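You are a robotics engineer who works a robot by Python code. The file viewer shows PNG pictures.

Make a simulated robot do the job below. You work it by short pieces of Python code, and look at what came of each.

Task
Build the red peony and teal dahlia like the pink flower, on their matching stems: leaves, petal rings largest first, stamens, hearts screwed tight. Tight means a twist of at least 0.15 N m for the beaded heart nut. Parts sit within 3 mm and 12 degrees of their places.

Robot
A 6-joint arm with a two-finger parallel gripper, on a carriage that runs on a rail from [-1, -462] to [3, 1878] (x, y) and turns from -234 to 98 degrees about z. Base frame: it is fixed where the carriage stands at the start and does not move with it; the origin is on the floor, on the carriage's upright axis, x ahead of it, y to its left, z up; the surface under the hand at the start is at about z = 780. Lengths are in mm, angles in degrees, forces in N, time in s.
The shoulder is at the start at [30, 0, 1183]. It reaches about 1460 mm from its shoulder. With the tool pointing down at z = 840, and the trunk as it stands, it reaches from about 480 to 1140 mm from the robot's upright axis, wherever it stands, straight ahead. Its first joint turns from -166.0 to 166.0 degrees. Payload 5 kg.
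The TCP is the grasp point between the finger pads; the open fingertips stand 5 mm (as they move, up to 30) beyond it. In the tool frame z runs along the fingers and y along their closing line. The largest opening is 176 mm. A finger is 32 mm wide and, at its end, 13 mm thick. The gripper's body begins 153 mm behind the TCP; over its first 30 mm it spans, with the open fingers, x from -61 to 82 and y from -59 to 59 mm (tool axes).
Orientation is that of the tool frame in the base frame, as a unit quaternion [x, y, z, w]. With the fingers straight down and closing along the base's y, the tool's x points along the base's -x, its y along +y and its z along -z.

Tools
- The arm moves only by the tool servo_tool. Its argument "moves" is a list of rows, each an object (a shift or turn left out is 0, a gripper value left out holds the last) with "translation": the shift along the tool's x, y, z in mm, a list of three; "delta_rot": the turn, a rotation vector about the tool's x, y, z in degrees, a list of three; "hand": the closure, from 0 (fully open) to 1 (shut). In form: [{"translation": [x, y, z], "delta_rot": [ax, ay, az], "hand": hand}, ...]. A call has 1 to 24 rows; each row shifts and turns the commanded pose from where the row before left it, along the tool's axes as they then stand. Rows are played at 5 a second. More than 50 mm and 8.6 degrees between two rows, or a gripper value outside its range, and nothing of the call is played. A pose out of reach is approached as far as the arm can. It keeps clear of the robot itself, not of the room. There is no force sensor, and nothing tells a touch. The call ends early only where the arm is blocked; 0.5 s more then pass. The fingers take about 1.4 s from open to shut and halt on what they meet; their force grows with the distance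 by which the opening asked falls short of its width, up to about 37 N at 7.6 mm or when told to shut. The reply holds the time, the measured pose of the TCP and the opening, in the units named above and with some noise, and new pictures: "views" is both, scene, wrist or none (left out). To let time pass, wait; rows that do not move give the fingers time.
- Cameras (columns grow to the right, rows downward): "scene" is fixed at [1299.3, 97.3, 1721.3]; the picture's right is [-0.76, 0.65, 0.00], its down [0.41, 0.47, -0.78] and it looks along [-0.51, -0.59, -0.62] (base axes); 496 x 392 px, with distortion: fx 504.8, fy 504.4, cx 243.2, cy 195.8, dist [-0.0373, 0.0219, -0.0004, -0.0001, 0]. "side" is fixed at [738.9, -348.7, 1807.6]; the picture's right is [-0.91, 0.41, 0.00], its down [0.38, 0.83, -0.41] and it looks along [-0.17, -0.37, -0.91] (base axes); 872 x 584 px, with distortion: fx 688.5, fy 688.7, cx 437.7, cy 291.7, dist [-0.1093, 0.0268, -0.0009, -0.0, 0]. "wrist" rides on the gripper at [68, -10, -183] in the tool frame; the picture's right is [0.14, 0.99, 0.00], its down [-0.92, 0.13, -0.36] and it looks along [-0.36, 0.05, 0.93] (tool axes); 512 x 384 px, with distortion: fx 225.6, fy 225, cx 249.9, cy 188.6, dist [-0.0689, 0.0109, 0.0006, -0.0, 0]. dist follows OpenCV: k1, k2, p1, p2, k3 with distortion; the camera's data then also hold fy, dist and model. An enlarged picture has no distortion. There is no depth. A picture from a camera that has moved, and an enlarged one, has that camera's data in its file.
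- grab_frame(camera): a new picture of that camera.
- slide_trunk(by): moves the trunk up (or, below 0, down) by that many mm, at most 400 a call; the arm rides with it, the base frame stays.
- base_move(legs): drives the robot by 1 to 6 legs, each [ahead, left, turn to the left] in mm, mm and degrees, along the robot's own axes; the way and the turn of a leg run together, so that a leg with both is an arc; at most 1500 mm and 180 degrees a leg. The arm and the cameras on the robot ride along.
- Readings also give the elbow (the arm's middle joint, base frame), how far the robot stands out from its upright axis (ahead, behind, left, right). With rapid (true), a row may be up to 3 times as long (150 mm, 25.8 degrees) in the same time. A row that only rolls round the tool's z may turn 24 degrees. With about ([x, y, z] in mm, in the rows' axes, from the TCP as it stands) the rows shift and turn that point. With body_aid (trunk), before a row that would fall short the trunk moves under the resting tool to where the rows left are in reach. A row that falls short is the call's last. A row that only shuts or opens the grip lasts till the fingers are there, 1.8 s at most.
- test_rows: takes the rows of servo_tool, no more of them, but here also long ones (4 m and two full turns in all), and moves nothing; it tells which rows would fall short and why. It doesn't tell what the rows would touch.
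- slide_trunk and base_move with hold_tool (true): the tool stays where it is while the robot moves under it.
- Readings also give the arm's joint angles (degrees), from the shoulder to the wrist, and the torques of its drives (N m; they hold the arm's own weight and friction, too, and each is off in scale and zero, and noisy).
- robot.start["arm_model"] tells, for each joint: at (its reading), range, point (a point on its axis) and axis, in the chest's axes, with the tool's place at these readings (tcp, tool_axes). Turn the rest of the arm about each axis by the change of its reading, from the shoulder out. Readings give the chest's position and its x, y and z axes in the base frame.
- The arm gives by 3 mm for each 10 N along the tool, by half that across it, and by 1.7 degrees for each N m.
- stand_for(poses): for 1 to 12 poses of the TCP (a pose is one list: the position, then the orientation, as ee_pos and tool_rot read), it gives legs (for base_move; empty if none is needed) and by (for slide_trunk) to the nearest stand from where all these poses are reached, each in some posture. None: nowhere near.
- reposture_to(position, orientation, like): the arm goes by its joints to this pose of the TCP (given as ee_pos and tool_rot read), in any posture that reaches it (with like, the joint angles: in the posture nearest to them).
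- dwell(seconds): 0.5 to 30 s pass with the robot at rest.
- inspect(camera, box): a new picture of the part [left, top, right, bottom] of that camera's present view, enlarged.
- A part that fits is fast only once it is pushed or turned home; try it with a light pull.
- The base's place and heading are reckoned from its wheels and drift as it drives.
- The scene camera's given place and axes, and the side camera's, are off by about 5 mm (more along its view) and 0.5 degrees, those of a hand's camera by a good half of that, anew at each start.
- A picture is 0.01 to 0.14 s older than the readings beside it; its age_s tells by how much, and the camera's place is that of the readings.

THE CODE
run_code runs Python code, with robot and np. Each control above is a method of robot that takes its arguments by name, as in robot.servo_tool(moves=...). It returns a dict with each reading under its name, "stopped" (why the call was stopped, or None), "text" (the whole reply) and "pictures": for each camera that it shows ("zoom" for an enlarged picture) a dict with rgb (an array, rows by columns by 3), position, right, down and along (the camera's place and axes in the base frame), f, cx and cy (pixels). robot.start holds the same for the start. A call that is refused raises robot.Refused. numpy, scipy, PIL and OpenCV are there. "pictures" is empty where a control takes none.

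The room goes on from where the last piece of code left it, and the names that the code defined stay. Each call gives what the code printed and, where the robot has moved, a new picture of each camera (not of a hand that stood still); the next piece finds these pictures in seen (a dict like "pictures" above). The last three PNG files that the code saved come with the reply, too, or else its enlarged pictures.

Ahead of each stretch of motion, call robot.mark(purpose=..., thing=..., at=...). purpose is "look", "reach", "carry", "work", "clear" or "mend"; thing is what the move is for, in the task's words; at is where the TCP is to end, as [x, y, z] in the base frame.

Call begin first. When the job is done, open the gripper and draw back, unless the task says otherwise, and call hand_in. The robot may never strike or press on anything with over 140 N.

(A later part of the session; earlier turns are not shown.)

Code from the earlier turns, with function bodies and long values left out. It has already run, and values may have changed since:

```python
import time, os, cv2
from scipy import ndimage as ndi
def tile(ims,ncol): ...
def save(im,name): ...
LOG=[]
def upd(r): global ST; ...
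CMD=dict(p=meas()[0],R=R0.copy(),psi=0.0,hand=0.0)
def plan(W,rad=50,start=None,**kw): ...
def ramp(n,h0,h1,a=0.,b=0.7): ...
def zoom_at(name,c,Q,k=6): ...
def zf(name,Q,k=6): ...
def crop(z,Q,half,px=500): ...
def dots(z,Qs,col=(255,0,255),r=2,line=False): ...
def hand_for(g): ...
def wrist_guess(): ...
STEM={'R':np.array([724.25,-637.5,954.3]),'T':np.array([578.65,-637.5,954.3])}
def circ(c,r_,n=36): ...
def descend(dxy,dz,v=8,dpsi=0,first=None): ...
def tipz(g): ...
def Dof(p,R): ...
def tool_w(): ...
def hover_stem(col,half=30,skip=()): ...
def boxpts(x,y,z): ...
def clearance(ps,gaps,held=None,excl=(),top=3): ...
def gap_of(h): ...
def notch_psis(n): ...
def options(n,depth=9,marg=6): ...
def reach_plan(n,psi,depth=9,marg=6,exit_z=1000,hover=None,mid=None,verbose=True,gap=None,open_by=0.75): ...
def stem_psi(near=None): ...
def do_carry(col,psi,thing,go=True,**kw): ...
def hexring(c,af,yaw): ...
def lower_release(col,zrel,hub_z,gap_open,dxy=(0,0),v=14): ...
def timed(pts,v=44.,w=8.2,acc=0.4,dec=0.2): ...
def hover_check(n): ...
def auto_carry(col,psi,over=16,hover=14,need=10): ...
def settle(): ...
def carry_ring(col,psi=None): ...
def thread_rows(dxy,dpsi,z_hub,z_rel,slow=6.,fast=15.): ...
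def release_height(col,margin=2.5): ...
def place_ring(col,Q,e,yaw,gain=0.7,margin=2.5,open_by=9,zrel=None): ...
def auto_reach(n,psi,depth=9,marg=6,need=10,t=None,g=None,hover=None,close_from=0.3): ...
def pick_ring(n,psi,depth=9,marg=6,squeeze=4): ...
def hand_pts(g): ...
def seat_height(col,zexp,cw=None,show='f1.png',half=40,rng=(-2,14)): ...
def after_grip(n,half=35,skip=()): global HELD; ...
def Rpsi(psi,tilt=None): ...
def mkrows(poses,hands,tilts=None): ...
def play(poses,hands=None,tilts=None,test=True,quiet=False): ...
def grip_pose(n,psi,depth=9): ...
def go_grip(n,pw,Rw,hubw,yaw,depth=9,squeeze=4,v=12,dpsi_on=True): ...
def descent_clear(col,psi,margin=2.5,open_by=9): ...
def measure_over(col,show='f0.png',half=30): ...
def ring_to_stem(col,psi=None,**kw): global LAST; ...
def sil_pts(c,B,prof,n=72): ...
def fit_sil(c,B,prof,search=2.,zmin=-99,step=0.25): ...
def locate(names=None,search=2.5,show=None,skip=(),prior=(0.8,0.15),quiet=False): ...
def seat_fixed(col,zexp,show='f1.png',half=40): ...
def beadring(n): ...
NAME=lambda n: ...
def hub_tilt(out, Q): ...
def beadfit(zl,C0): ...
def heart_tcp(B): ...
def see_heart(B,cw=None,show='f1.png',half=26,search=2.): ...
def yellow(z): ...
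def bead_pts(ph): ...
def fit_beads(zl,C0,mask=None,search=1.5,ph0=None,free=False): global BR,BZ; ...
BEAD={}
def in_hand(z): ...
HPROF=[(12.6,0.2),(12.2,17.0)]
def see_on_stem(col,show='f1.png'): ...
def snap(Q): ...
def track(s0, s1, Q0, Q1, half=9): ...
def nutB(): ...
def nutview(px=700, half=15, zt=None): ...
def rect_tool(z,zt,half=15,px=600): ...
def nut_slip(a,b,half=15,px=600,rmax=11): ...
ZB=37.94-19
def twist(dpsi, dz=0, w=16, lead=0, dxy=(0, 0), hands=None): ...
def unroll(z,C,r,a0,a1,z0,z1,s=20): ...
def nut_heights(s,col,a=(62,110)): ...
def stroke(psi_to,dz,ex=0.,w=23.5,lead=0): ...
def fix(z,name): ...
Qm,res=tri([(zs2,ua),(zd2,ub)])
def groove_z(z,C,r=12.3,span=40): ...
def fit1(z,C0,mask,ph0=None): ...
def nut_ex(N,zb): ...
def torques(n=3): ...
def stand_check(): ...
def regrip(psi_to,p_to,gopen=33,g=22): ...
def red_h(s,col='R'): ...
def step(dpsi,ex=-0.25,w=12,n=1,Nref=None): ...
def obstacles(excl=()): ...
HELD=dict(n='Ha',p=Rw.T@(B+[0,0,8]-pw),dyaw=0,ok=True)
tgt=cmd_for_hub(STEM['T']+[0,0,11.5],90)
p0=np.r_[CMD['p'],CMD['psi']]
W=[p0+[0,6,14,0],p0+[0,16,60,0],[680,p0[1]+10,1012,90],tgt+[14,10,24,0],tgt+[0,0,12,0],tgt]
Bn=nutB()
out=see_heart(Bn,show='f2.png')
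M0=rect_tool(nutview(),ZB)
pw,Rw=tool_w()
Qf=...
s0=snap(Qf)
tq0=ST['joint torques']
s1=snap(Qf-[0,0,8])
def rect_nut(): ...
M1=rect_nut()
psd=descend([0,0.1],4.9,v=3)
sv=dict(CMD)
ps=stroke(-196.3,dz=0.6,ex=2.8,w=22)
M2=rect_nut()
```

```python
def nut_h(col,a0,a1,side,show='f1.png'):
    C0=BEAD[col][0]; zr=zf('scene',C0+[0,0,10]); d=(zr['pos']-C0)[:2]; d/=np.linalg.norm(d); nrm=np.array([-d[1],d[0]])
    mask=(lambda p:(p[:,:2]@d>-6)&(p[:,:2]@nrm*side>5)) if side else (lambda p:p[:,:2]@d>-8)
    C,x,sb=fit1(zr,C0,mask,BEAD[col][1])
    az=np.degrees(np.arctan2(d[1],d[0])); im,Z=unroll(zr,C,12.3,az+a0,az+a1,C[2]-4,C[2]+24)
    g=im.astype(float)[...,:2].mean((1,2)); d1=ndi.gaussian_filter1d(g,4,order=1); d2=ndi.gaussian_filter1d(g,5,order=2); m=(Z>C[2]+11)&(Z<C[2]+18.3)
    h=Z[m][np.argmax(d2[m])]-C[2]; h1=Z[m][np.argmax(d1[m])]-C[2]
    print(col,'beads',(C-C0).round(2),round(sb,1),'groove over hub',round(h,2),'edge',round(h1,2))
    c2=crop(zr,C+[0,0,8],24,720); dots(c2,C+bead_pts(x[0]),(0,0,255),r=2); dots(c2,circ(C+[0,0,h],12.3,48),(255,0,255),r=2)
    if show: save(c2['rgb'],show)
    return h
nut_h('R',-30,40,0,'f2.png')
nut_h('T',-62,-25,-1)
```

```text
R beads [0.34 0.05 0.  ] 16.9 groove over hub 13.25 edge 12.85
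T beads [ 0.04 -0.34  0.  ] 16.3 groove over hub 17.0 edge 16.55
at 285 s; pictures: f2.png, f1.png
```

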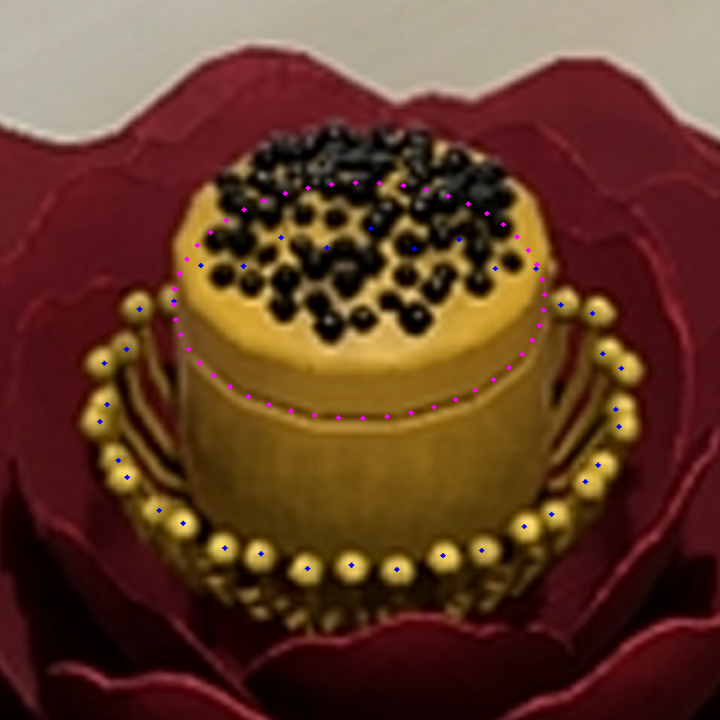

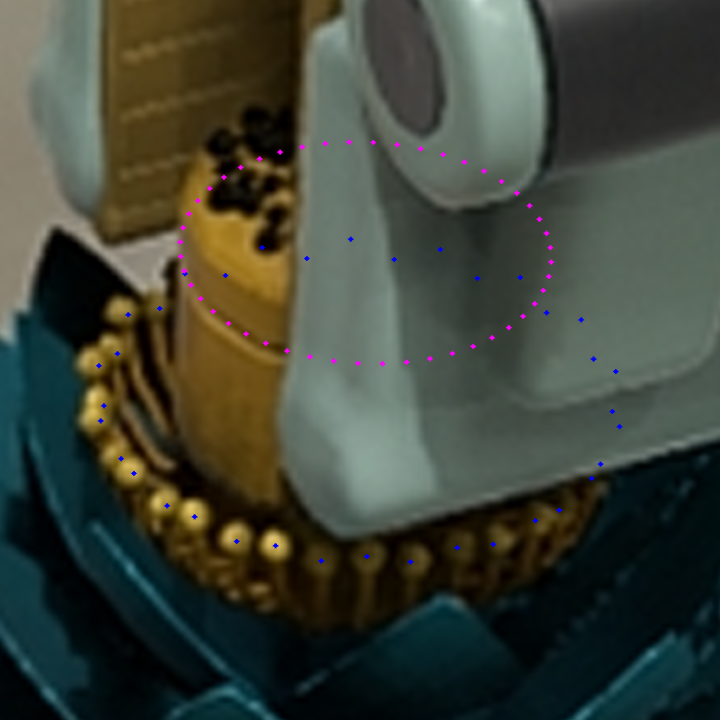

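```python
def regrip(psi_to,p_to,gopen=33,g=21):
    st=np.r_[CMD['p'],CMD['psi']]; d=np.array(p_to)-CMD['p']
    ps=twist(psi_to-CMD['psi'],w=23.9); l=np.minimum(1,(np.arange(len(ps))+1)/3)
    ps[:,:3]+=l[:,None]*d
    P_=np.vstack([st,ps,ps[-1]]); H=[hand_for(gopen)]*(1+len(ps))+[hand_for(g)]
    return play(P_,H)
regrip(142.3,[576.3,-638.3,981.0])
HELD['p']=np.array([0.,0,29.9])
def in_hand_x(zb):
    pw,Rw=tool_w(); Bn=np.r_[nutB()[:2],zb]; z=zoom_at('wrist',wrist_guess(),Bn+[0,0,12]); Bf,sc=fit_sil(z,Bn,HPROF,search=2.); e=Rw.T@(Bf-pw); print('in hand',e.round(2),round(sc,2)); return e
e=in_hand_x(946.3)
M3=rect_nut()
assert abs(e[0])<1.2
play(stroke(-196.3,dz=0.95,ex=float(e[0])*0.7,lead=0.2))
print(ST['joint torques'],ST['joint angles'],ST['ee_pos'])
M4=rect_nut(); print(nut_slip(M3,M4))
nut_h('T',-62,-32,-1)
```

```text
t=291.0 rows=17 cmd=[ 576.3 -638.3  981. ] psi=142.3 err=[-0.6 -0.1  0.8] gap=24.3 q7=-168.8 tq7=0.22 chestz=1183.5
in hand [ 0.3   0.09 37.52] 0.94
t=295.5 rows=16 cmd=[ 576.3 -638.4  979.8] psi=-196.3 err=[0.  0.1 1.9] gap=24.3 q7=169.5 tq7=0.39 chestz=1183.5
[-4.19, -56.82, -4.12, -10.01, 0.16, -0.44, 0.39] [27.0, 30.7, 0.0, 123.6, 0.0, 26.0, 169.5] [576.3, -638.3, 981.7]
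(array([-0.02,  0.05,  0.28]), np.float64(0.94))
T beads [-0.19 -0.6   0.  ] 14.9 groove over hub 15.9 edge 15.5
at 295 s; pictures: scene, wrist, side, f1.png
```

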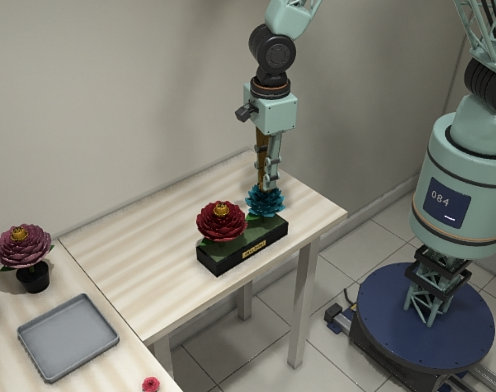

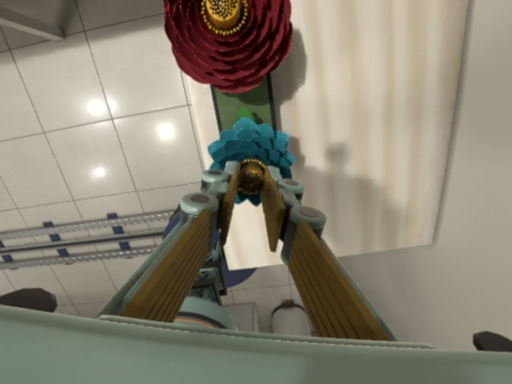

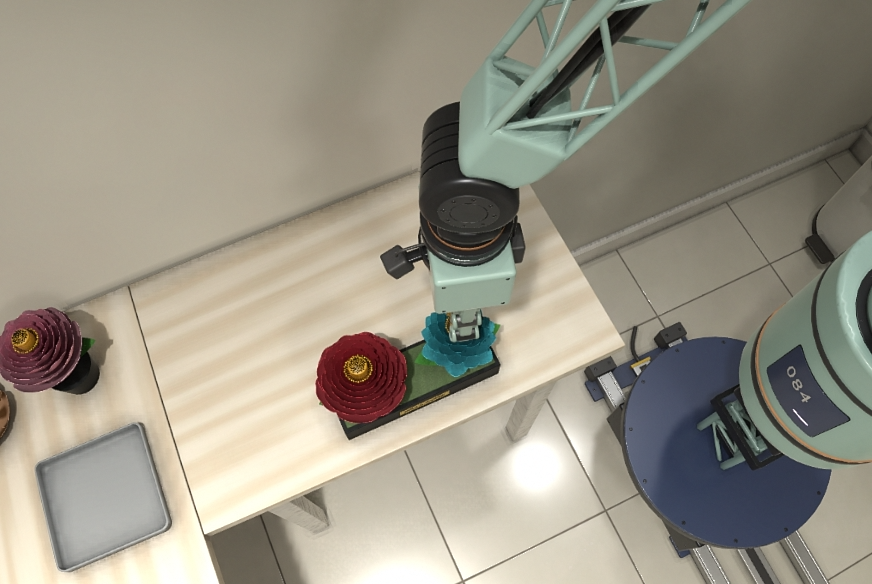

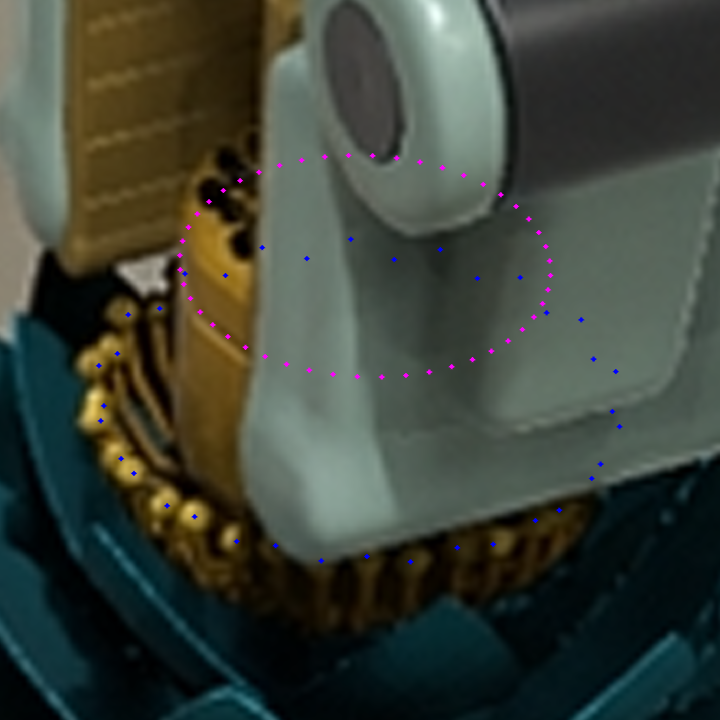

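```python
robot.mark(purpose='work',thing='heart nut on the teal dahlia',at=[576.3,-638.4,979.3])
for zc,zb in((980.4,945.4),(980.0,944.5)):
    regrip(142.3,[576.3,-638.3,zc],g=22)
    e=in_hand_x(zb); Ma=rect_nut(); assert abs(e[0])<1.2
    play(stroke(-196.3,dz=0.94,ex=float(e[0])*0.7,lead=0.05))
    print(ST['joint torques'],ST['joint angles'],ST['ee_pos'])
    Mb=rect_nut(); s=nut_slip(Ma,Mb); print(s)
    h=nut_h('T',-62,-32,-1)
    if h<14.55 or abs(s[0][2])>3: break
```

```text
t=301.2 rows=17 cmd=[ 576.3 -638.3  980.4] psi=142.3 err=[0.4 0.1 0.9] gap=24.8 q7=-169.2 tq7=0.34 chestz=1183.5
in hand [-0.45 -0.12 37.83] 0.84
t=305.4 rows=16 cmd=[ 576.4 -638.2  979.4] psi=-196.3 err=[ 0.8 -0.1  0.2] gap=24.8 q7=169.5 tq7=0.43 chestz=1183.5
[-3.99, -57.43, -4.25, -9.8, 0.01, -0.54, 0.43] [27.0, 30.8, 0.0, 123.8, -0.1, 25.5, 169.5] [577.2, -638.3, 979.6]
(array([-0.01,  0.02,  0.01]), np.float64(0.95))
T beads [-0.17 -0.58  0.  ] 15.3 groove over hub 15.1 edge 14.65
t=310.9 rows=17 cmd=[ 576.3 -638.3  980. ] psi=142.3 err=[ 1.   0.  -0.7] gap=24.8 q7=-169.2 tq7=0.41 chestz=1183.5
in hand [-0.72  0.04 38.33] 0.84
t=315.5 rows=16 cmd=[ 576.4 -638.1  979. ] psi=-196.3 err=[ 0.1  0.8 -1.3] gap=24.8 q7=169.5 tq7=0.35 chestz=1183.5
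[-3.17, -56.39, -3.67, -9.78, 0.22, -0.35, 0.35] [27.0, 31.0, 0.0, 123.6, -0.1, 25.8, 169.5] [576.5, -637.3, 977.7]
(array([-0.04,  0.1 , -0.13]), np.float64(0.94))
T beads [-0.08 -0.35  0.  ] 13.6 groove over hub 12.4 edge 13.85
at 315 s; pictures: scene, wrist, side, f1.png
```

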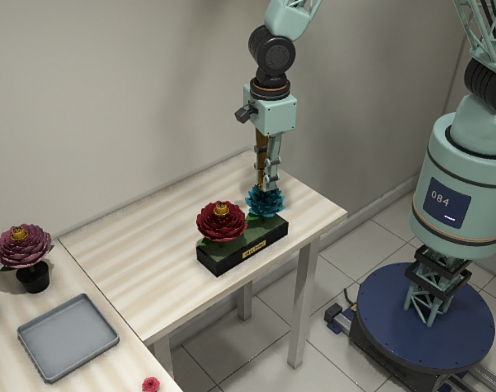

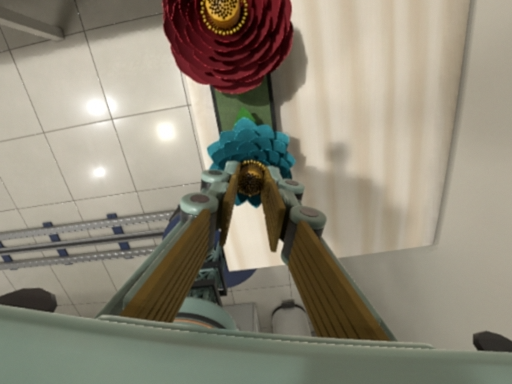

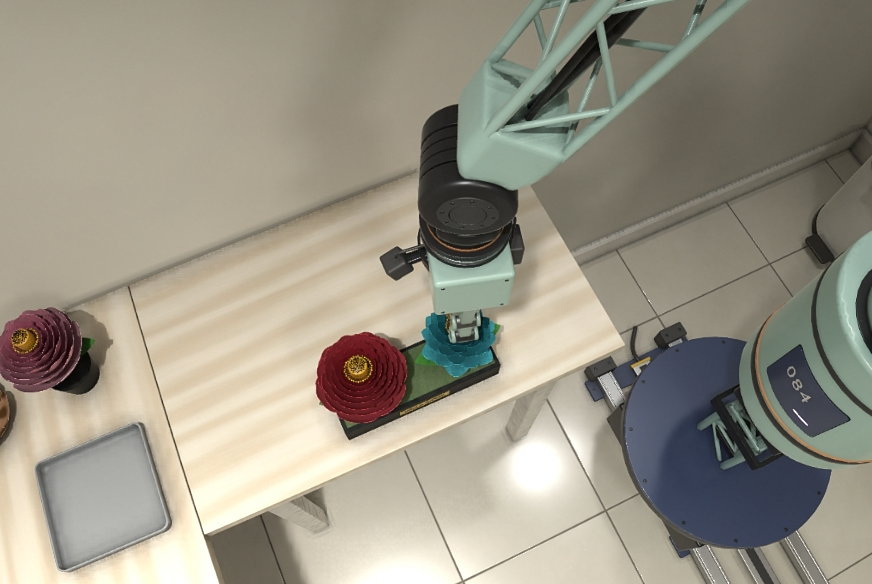

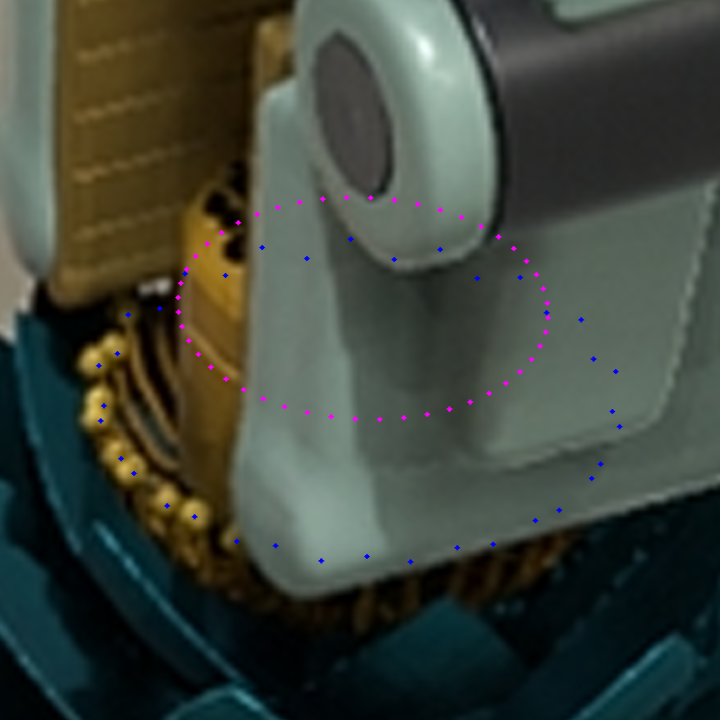

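```python
regrip(142.3,[576.1,-638.25,980.0],g=22)
e=in_hand_x(943.7); M5=rect_nut(); exT=float(e[0])*0.6
T,M6,s=step(-102,ex=exT,w=20,Nref=M5)
nut_h('T',-45,-5,-1)
def red_check():
    o=[zf(cn,STEM['R']+[0,0,-6]) for cn in('side','scene')]
    C,x,sb=fit_beads(o,BEAD['R'][0],search=2.1,ph0=BEAD['R'][1],mask=lambda p:p[:,1]>0); print('red beads moved',(C-BEAD['R'][0]).round(2),'turn',round(x[0]-BEAD['R'][1],2),round(sb,1))
red_check()
```

```text
t=320.9 rows=17 cmd=[ 576.1 -638.2  980. ] psi=142.3 err=[-0.3  1.  -1.1] gap=24.8 q7=-169.3 tq7=0.01 chestz=1183.5
in hand [-0.22 -0.2  39.13] 0.82
t=322.6 rows=6 cmd=[ 575.9 -638.3  979.7] psi=40.3 err=[-0.1  1.  -1. ] gap=24.8 q7=-67.5 tq7=0.31 chestz=1183.5
[[-56.95, 0.09, -0.47, 0.33, -67.8]] mean tq7 0.33
slip (array([-0.01, -0.  ,  0.04]), np.float64(0.93))
T beads [ 0.49 -0.82  0.  ] 5.6 groove over hub 13.95 edge 13.55
red beads moved [0.01 0.47 0.  ] turn -1.19 81.8
at 323 s; pictures: scene, wrist, side, f1.png
```

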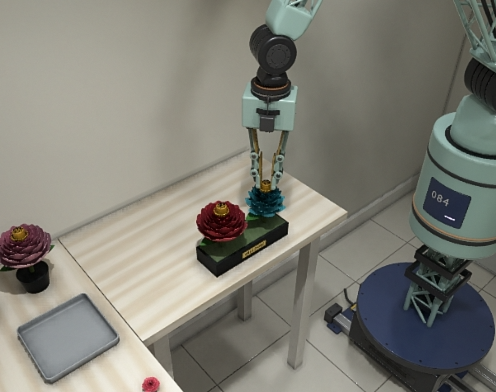

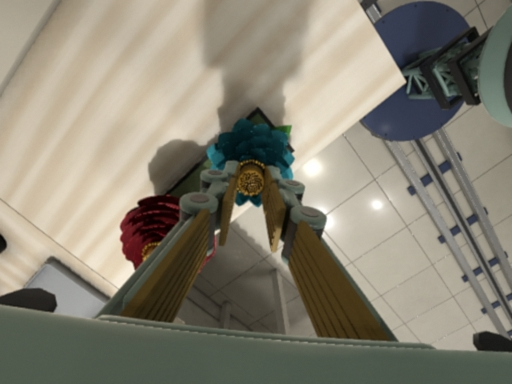

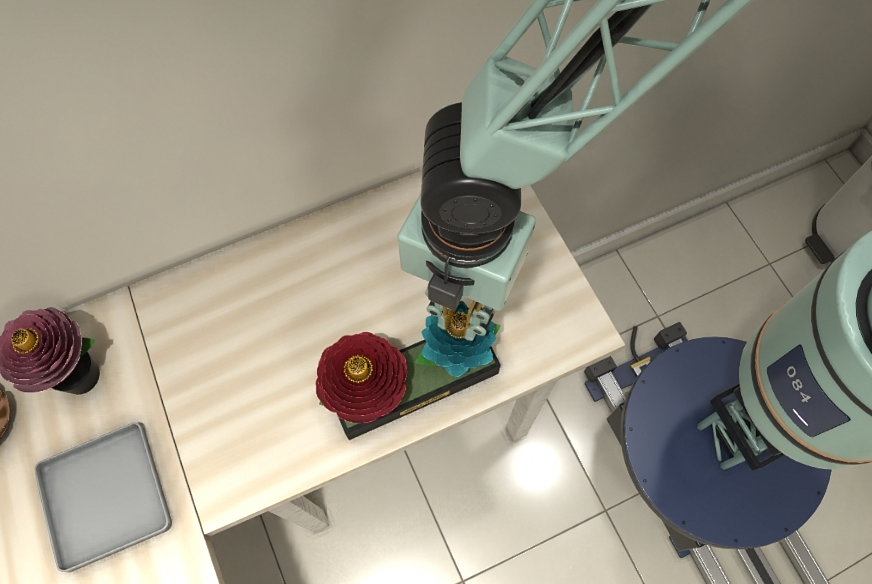

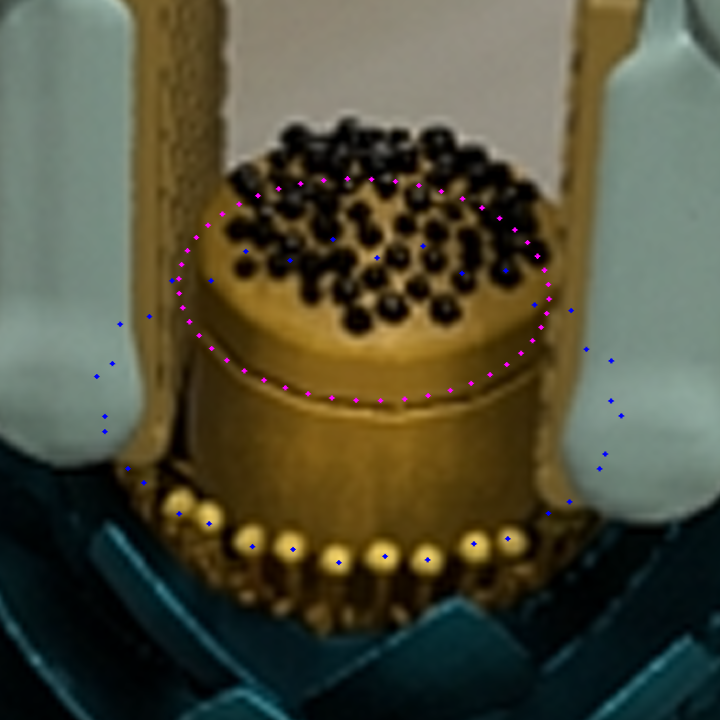

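```python
for i in range(3):
    T,M6,s=step(-50,ex=exT,Nref=M5,w=14)
    if abs(s)>0.8 or T[0,6]>0.56: break
red_check()
save(tile([M5,M6],2),'f1.png')
```

```text
t=324.5 rows=5 cmd=[ 575.9 -638.1  979.6] psi=-9.7 err=[ 0.   0.8 -1.1] gap=24.8 q7=-17.4 tq7=0.39 chestz=1183.5
[[-56.41, 0.23, -0.63, 0.29, -17.5]] mean tq7 0.29
slip (array([ -0.08,  -0.03, -10.69]), np.float64(0.91))
red beads moved [0.01 0.47 0.  ] turn -1.19 81.7
at 325 s; pictures: scene, wrist, side, f1.png
```

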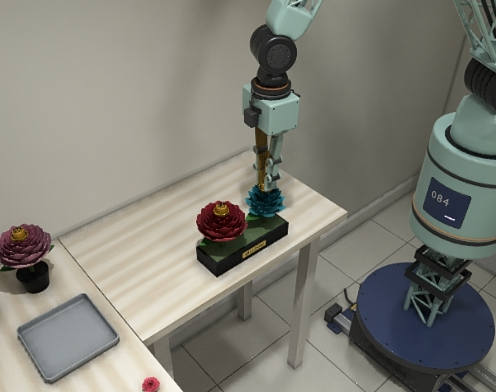

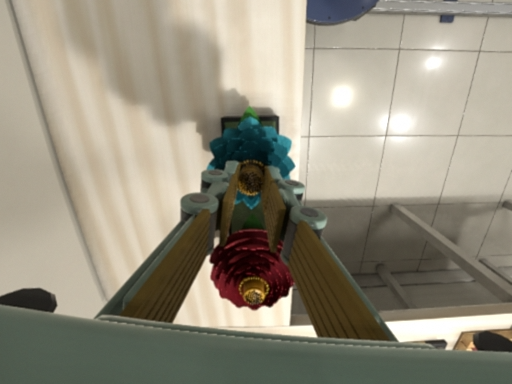

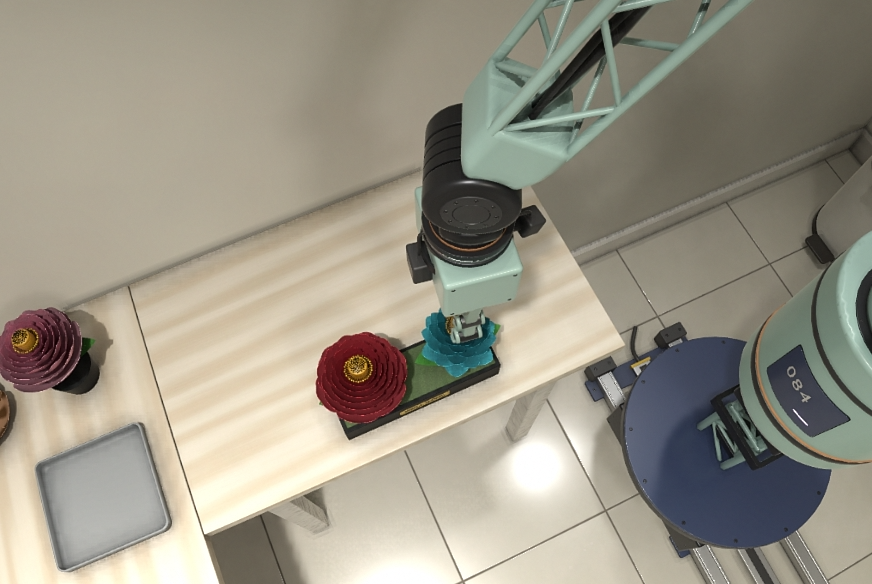

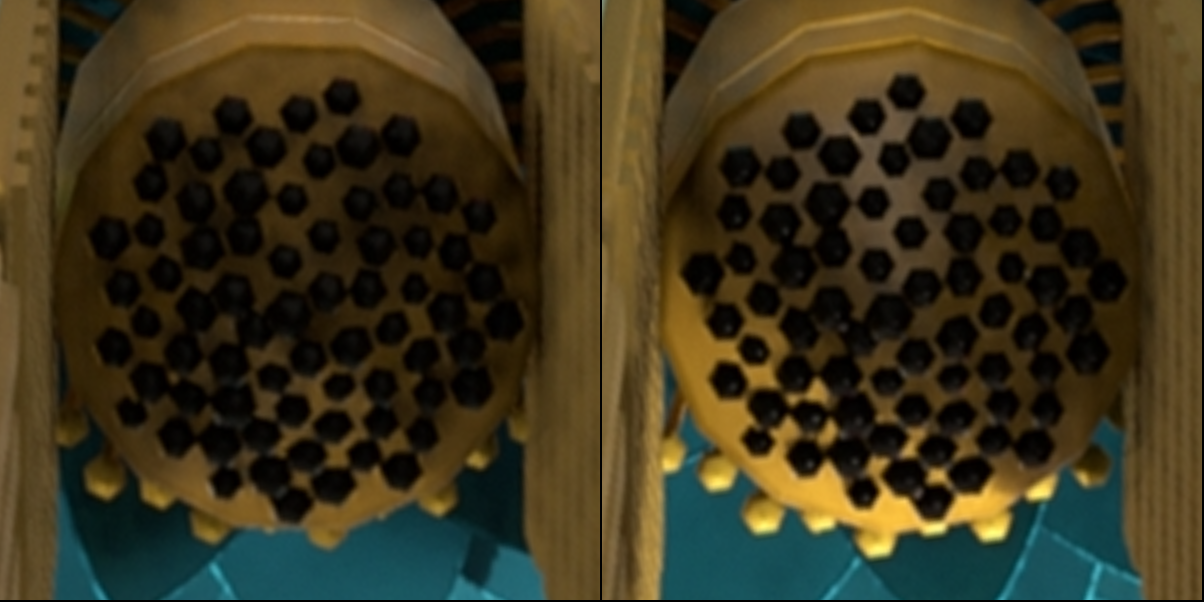

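```python
st=np.r_[CMD['p'],CMD['psi']]
ps=stroke(CMD['psi']-16,dz=0.05,ex=exT,w=5)
play(np.vstack([st,st,ps]),[hand_for(15.5)]*(2+len(ps)))
T=torques(2); M7=rect_nut(); print(nut_slip(M6,M7)); red_check()
save(tile([M6,M7],2),'f1.png')
```

```text
t=326.7 rows=6 cmd=[ 575.9 -638.1  979.5] psi=-25.7 err=[-0.1  0.8 -1.1] gap=24.8 q7=-1.9 tq7=0.53 chestz=1183.5
[[-56.63, 0.09, -0.62, 0.78, -1.7], [-57.13, 0.14, -0.53, 0.57, -1.6]] mean tq7 0.68
(array([ 0.01,  0.02, -0.12]), np.float64(0.93))
red beads moved [0.01 0.47 0.  ] turn -1.19 81.5
at 328 s; pictures: scene, wrist, side, f1.png
```

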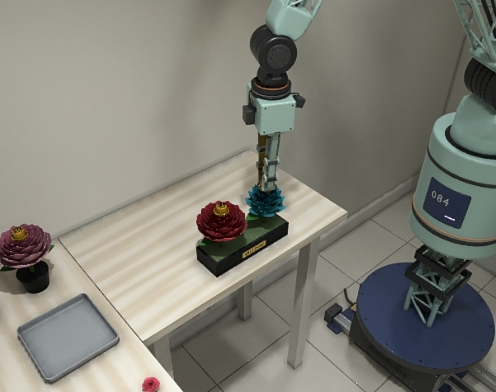

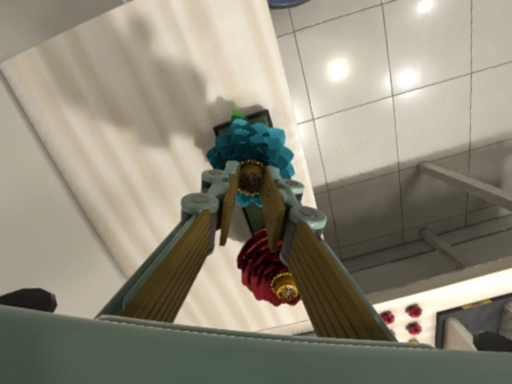

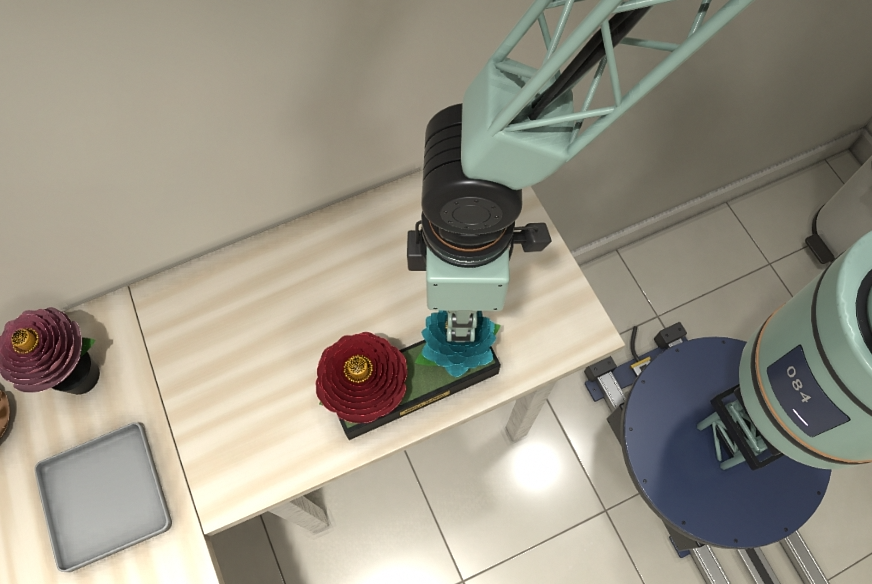

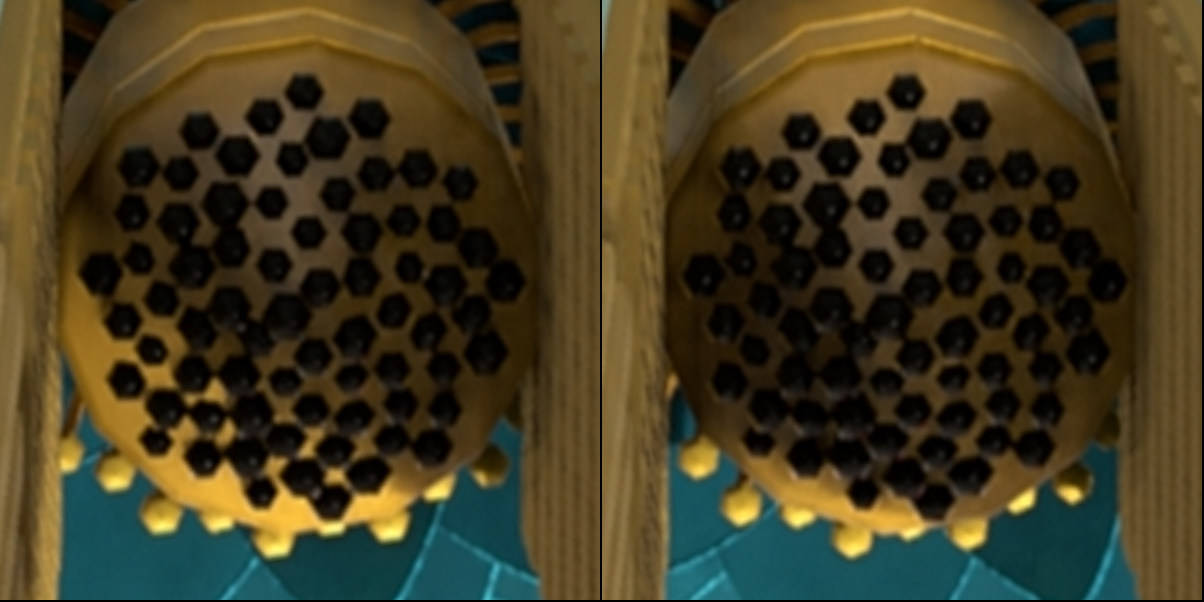

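```python
play(stroke(CMD['psi']-8,dz=0.02,ex=exT,w=4),test=False)
T=torques(5); M8=rect_nut(); print(nut_slip(M7,M8)); red_check()
# idle baseline: readings at rest (after a dwell) before any screwing
L=[l for l in LOG if 'joint torques' in l and l['t']<260]
b=np.array([L[i]['joint torques'][6] for i in range(1,len(L)) if abs(L[i]['joint angles'][6]-L[i-1]['joint angles'][6])<2]); print('baseline',b.mean().round(3),b.std().round(3),len(b))
save(tile([M7,M8],2),'f1.png')
```

```text
t=328.8 rows=3 cmd=[ 575.9 -638.1  979.5] psi=-33.7 err=[ 0.   0.8 -1.1] gap=24.8 q7=6.5 tq7=0.52 chestz=1183.5
[[-56.89, 0.22, -0.42, 0.65, 6.7], [-56.11, 0.04, -0.4, 0.9, 6.8], [-57.15, 0.53, -0.67, 0.38, 6.8], [-56.82, 0.46, -0.48, 0.4, 6.8], [-57.4, 0.36, -0.69, 0.15, 6.7]] mean tq7 0.5
(array([-0.03,  0.03, -4.7 ]), np.float64(0.95))
red beads moved [0.01 0.46 0.  ] turn -1.17 81.9
baseline 0.422 0.076 72
at 331 s; pictures: scene, wrist, side, f1.png
```

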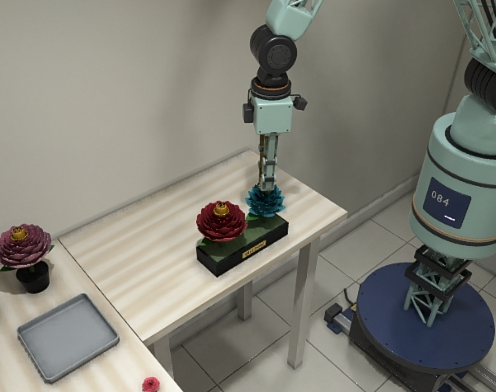

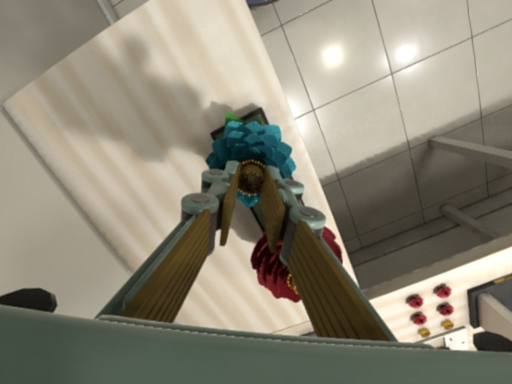

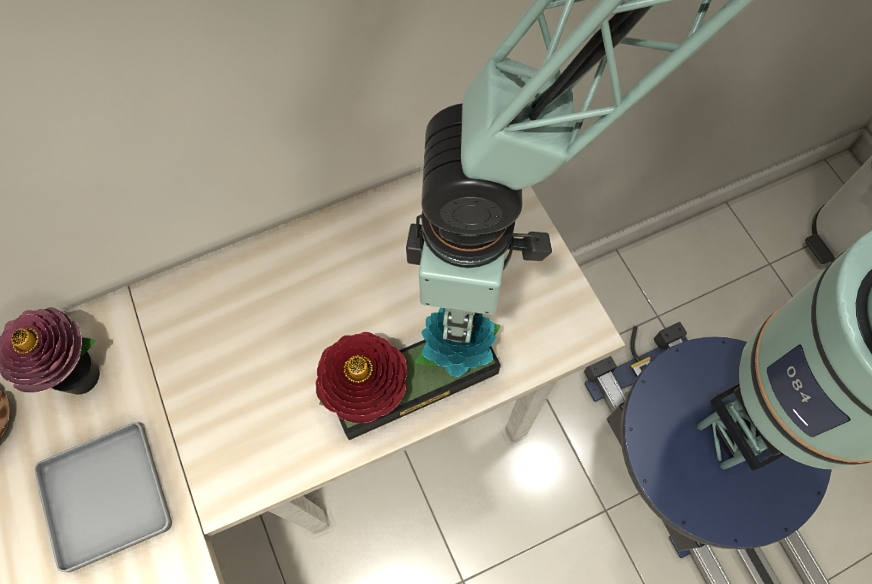

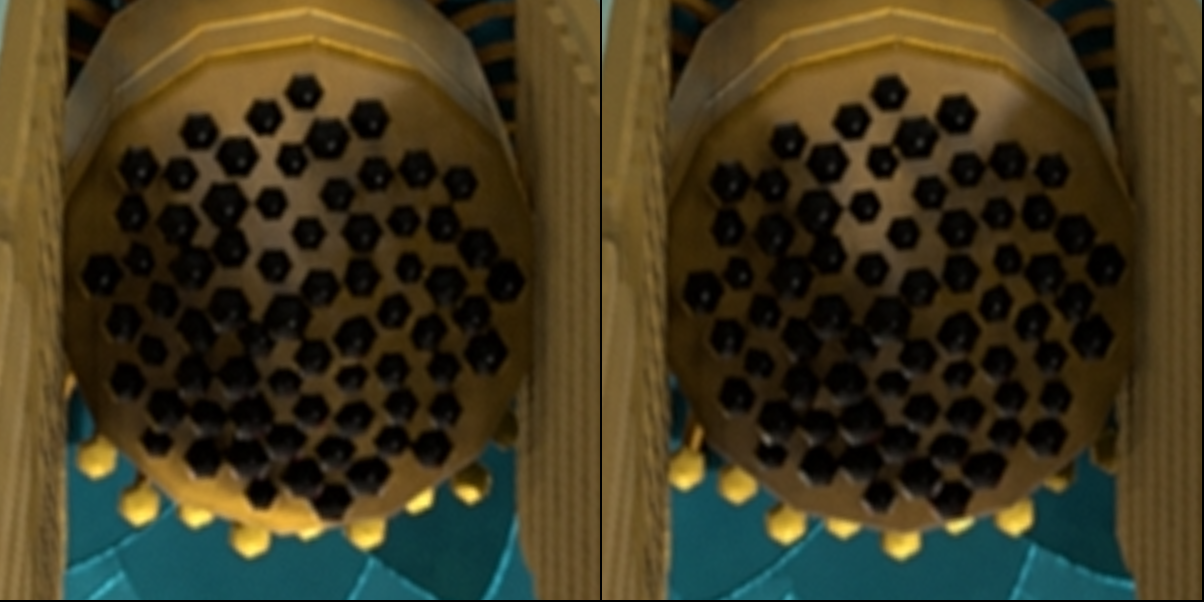

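```python
Qg=STEM['T']*[1,1,0]+[0,0,961.]
sI=snap(Qg); zI=rect_nut(); tq0=ST['joint torques']
robot.mark(purpose='work',thing='light pull on the teal heart',at=[float(x) for x in CMD['p']+[0,0,1.8]])
play(descend([0,0],-1.8,v=1.5),test=False)
print(tq0,ST['joint torques'],ST['ee_pos'])
sJ=snap(Qg)
print('hand moved',track(sI,sJ,Qg,Qg,half=12), 'nut in hand',nut_slip(zI,rect_nut()))
save(tile([crop(s['scene'],Qg,30,620)['rgb'] for s in(sI,sJ)],2),'f1.png')
```

```text
t=332.4 rows=3 cmd=[ 575.9 -638.1  981.3] psi=-33.7 err=[ 1.6  0.8 -3.2] gap=24.8 q7=6.6 tq7=0.65 chestz=1183.4
[-3.48, -57.4, -4.55, -9.76, 0.36, -0.69, 0.15] [-3.71, -61.91, -4.41, -10.8, 0.03, -0.76, 0.65] [577.5, -637.3, 978.1]
hand moved (array([-0., -0., -0.]), [1.0, 1.0], array([0., 0.])) nut in hand (array([-0.  , -0.  , -0.02]), np.float64(1.0))
at 332 s; pictures: scene, wrist, side, f1.png
```

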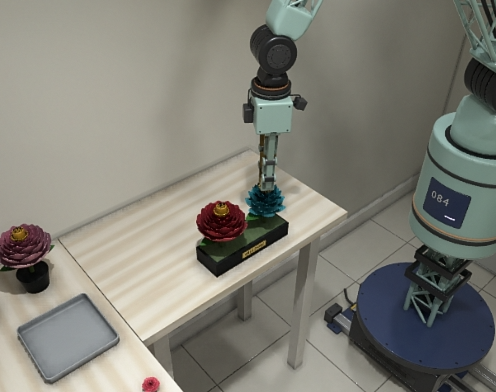

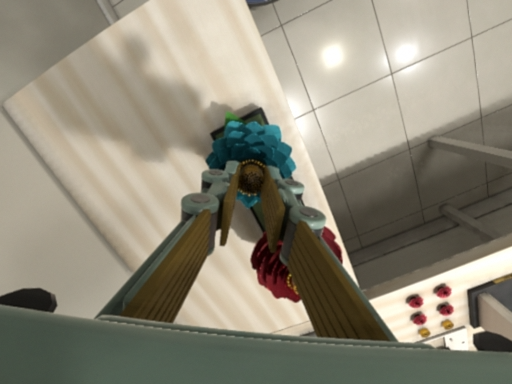

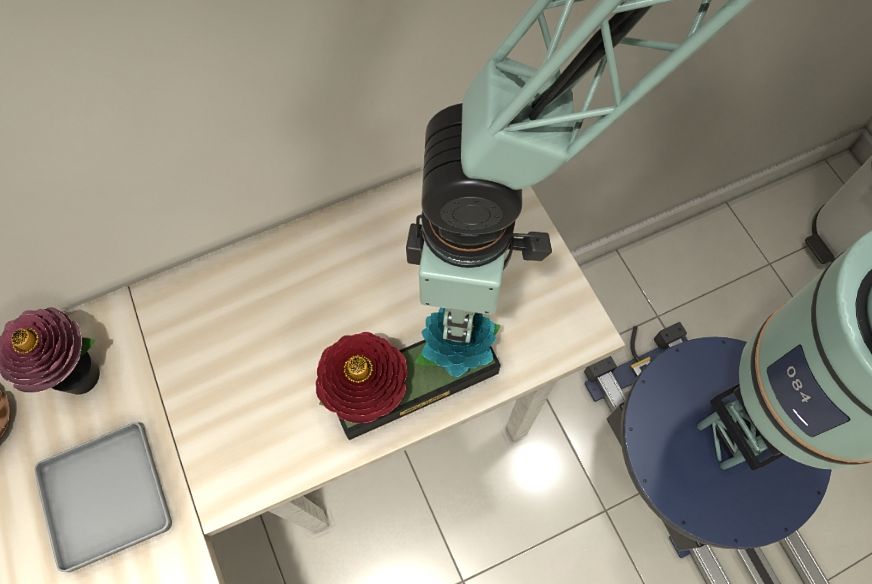

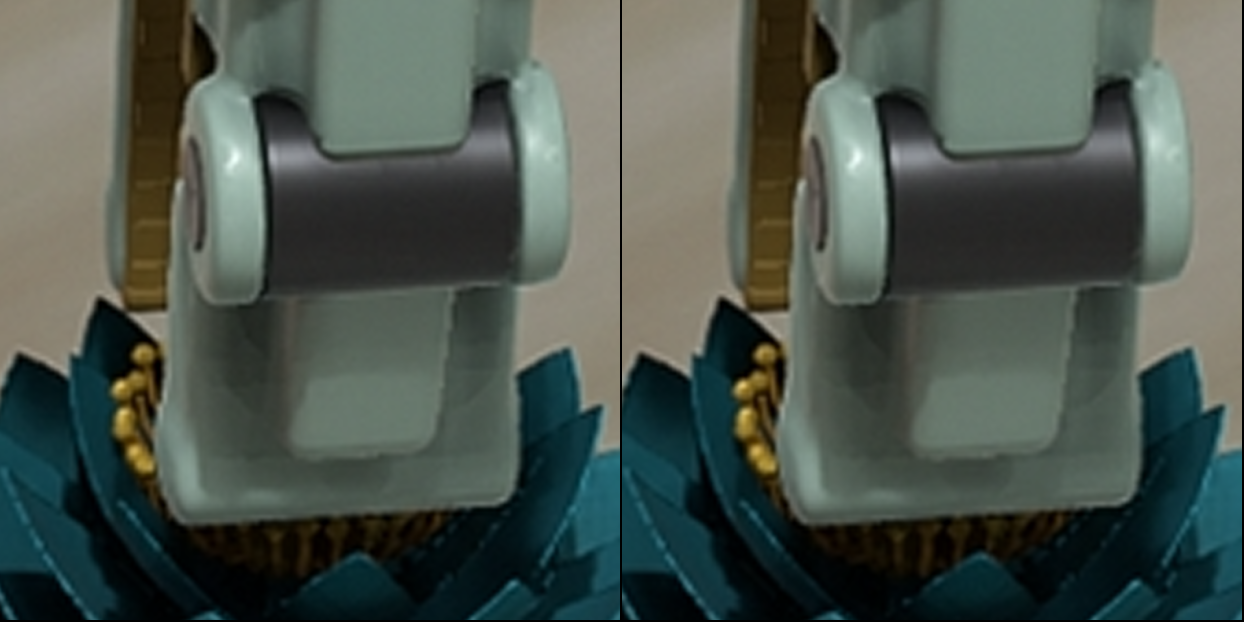

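```python
DONE=['R','T']
p0=np.r_[CMD['p'],CMD['psi']]
ps=plan([p0+[0,0,60,0],p0+[-10,-25,150,0]],rad=[30])
hs=ramp(len(ps),hand_for(40),0.0,0.25,0.9)
print(clearance(ps,[gap_of(h) for h in hs],top=4))
robot.mark(purpose='clear',thing='finished teal dahlia',at=[float(x) for x in ps[-1][:3]])
play(np.vstack([p0,ps,ps[-1]]),[hand_for(40)]+list(hs)+[0.0])
nut_h('R',-30,40,0,None); nut_h('T',-30,40,0,None)
ims=[]
for cn in('scene','side'):
    for Q in(STEM['R']+[0,0,-40],STEM['T']+[0,0,-40],Qm+[0,0,-34]):
        ims.append(crop(zf(cn,Q,k=4 if cn=='scene' else 4.5),Q,78,600)['rgb'])
save(tile(ims,3),'f1.png')
```

```text
[('onSa', 4.4, 0.0), ('onT7', 4.8, 0.0), ('nutT', 6.7, 0.6), ('onT6', 9.8, 0.0)]
t=335.4 rows=9 cmd=[ 565.9 -663.1 1131.3] psi=-33.7 err=[ 0.7 -0.3 -0.3] gap=175.7 q7=4.2 tq7=0.52 chestz=1183.5
R beads [0.26 0.11 0.  ] 16.7 groove over hub 13.25 edge 12.85
T beads [0.04 0.07 0.  ] 14.1 groove over hub 13.65 edge 13.3
at 335 s; pictures: scene, wrist, side, f1.png
```

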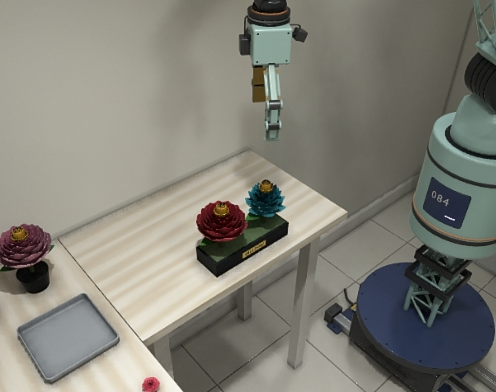

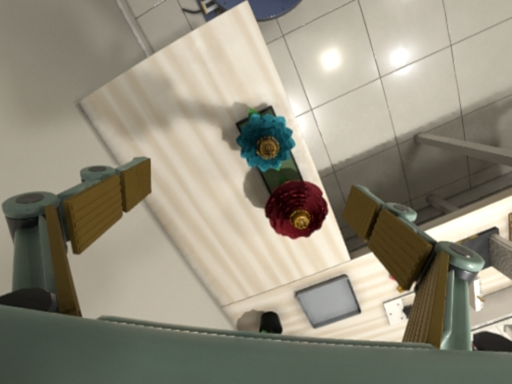

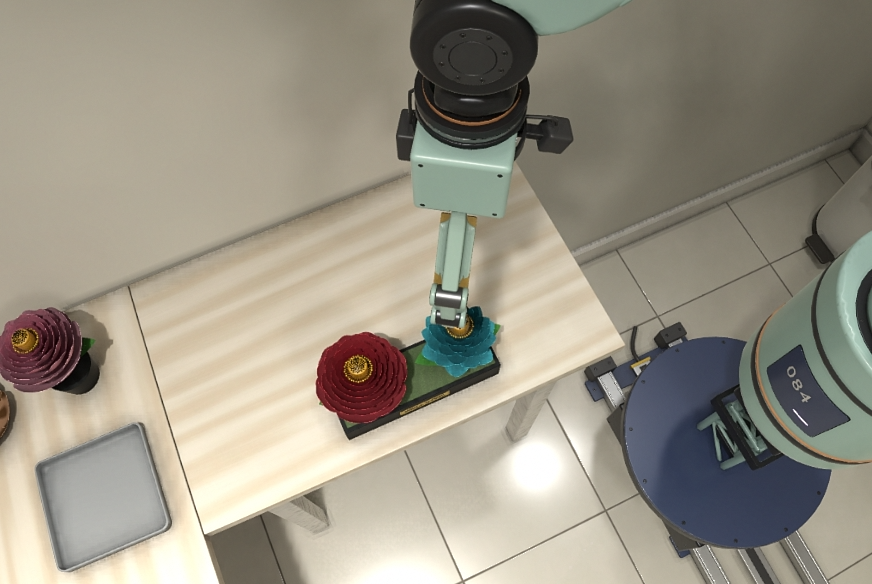

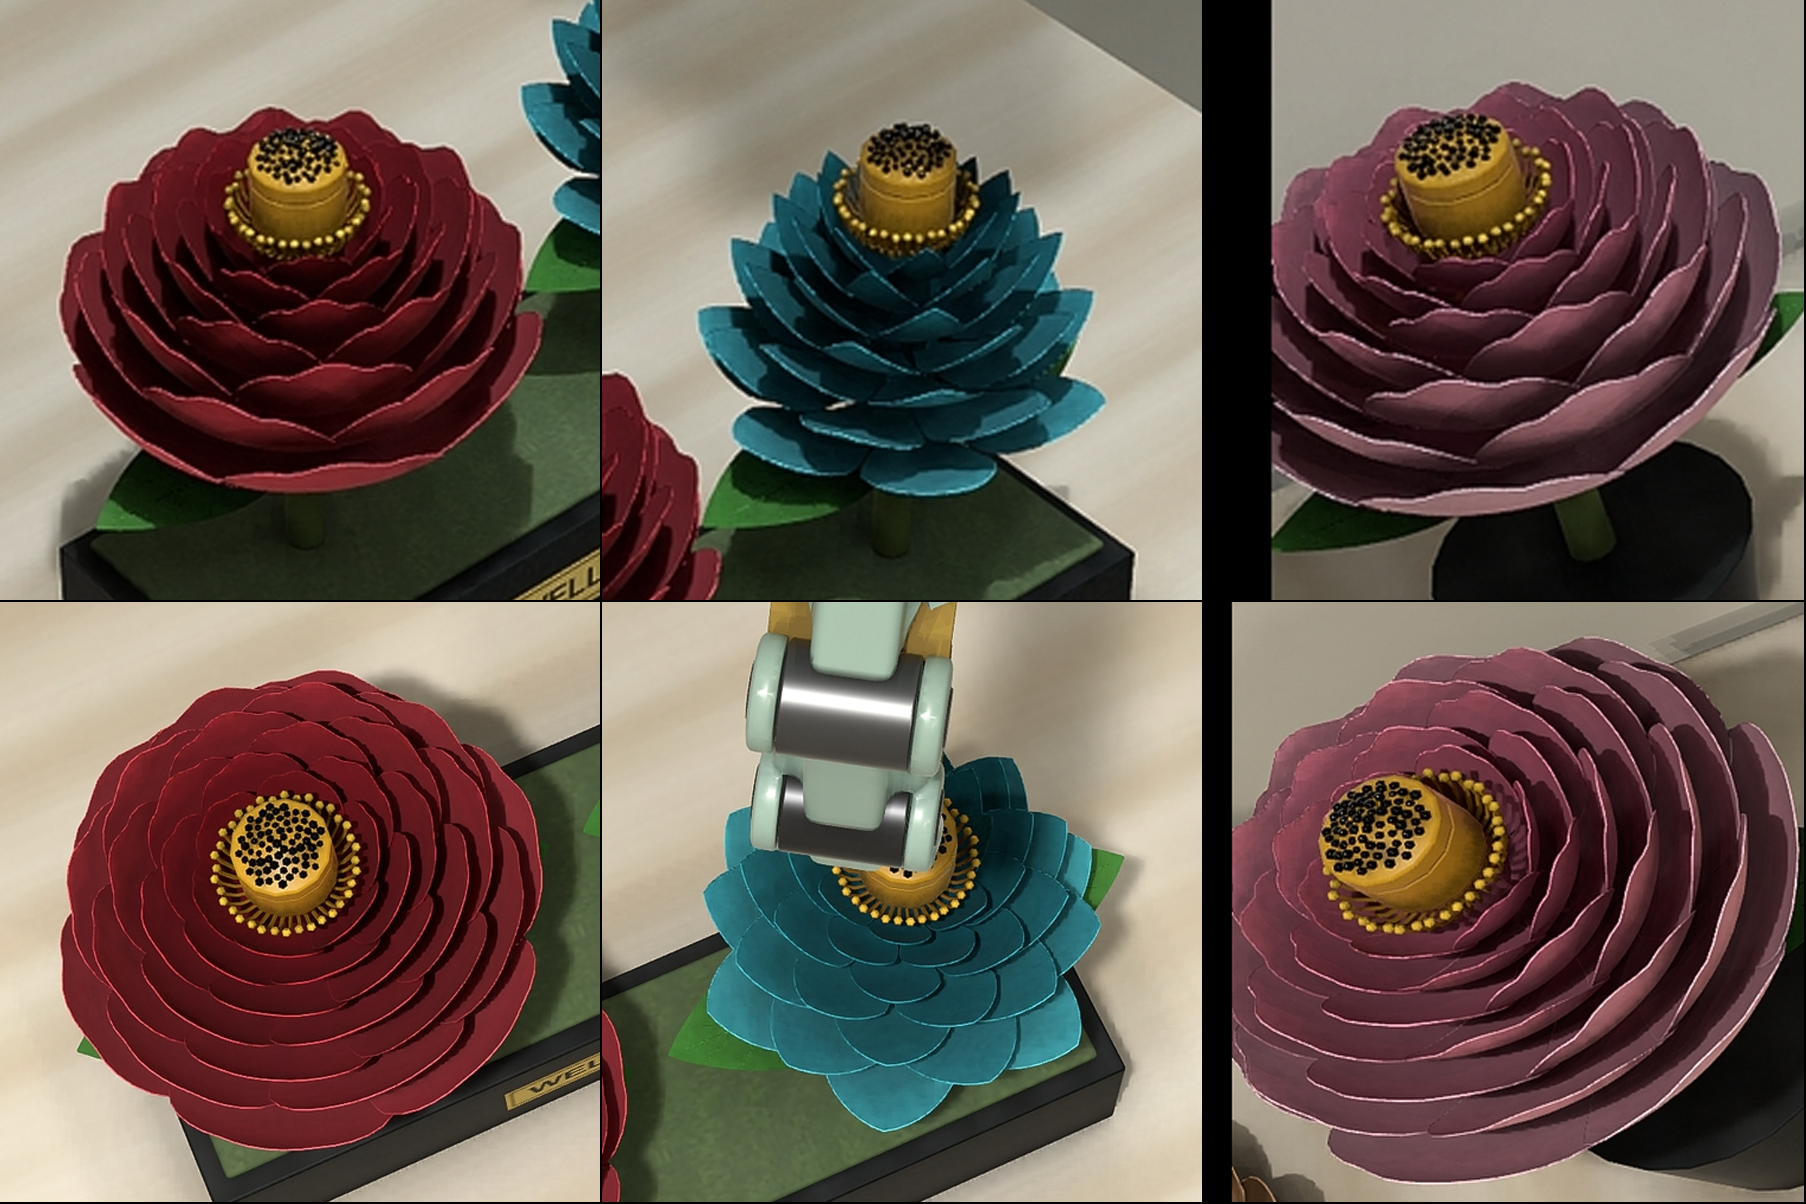

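```python
S0=robot.start['pictures']; print(S0.keys())
rows=[]
for cn in('scene','side'):
    a=S0[cn]['rgb']; b=robot.grab_frame(camera=cn)['pictures'][cn]['rgb']
    h=584; w=int(a.shape[1]*h/a.shape[0])
    im=np.hstack([cv2.resize(x,(w,h),interpolation=cv2.INTER_CUBIC) for x in(a,b)])
    rows.append(np.pad(im,((0,0),(0,1744-im.shape[1]),(0,0))))
save(np.vstack(rows),'f1.png')
ims=[]
for Q in(np.array([775.6,-595.5,826]),np.array([528,-595.3,826])):
    c=crop(zf('side',Q),Q,15,450); dots(c,[Q],(255,0,255),r=3); ims.append(c['rgb'])
save(tile(ims,2),'f2.png')
```

```text
dict_keys(['scene', 'wrist', 'side'])
at 335 s; pictures: f1.png, f2.png
```

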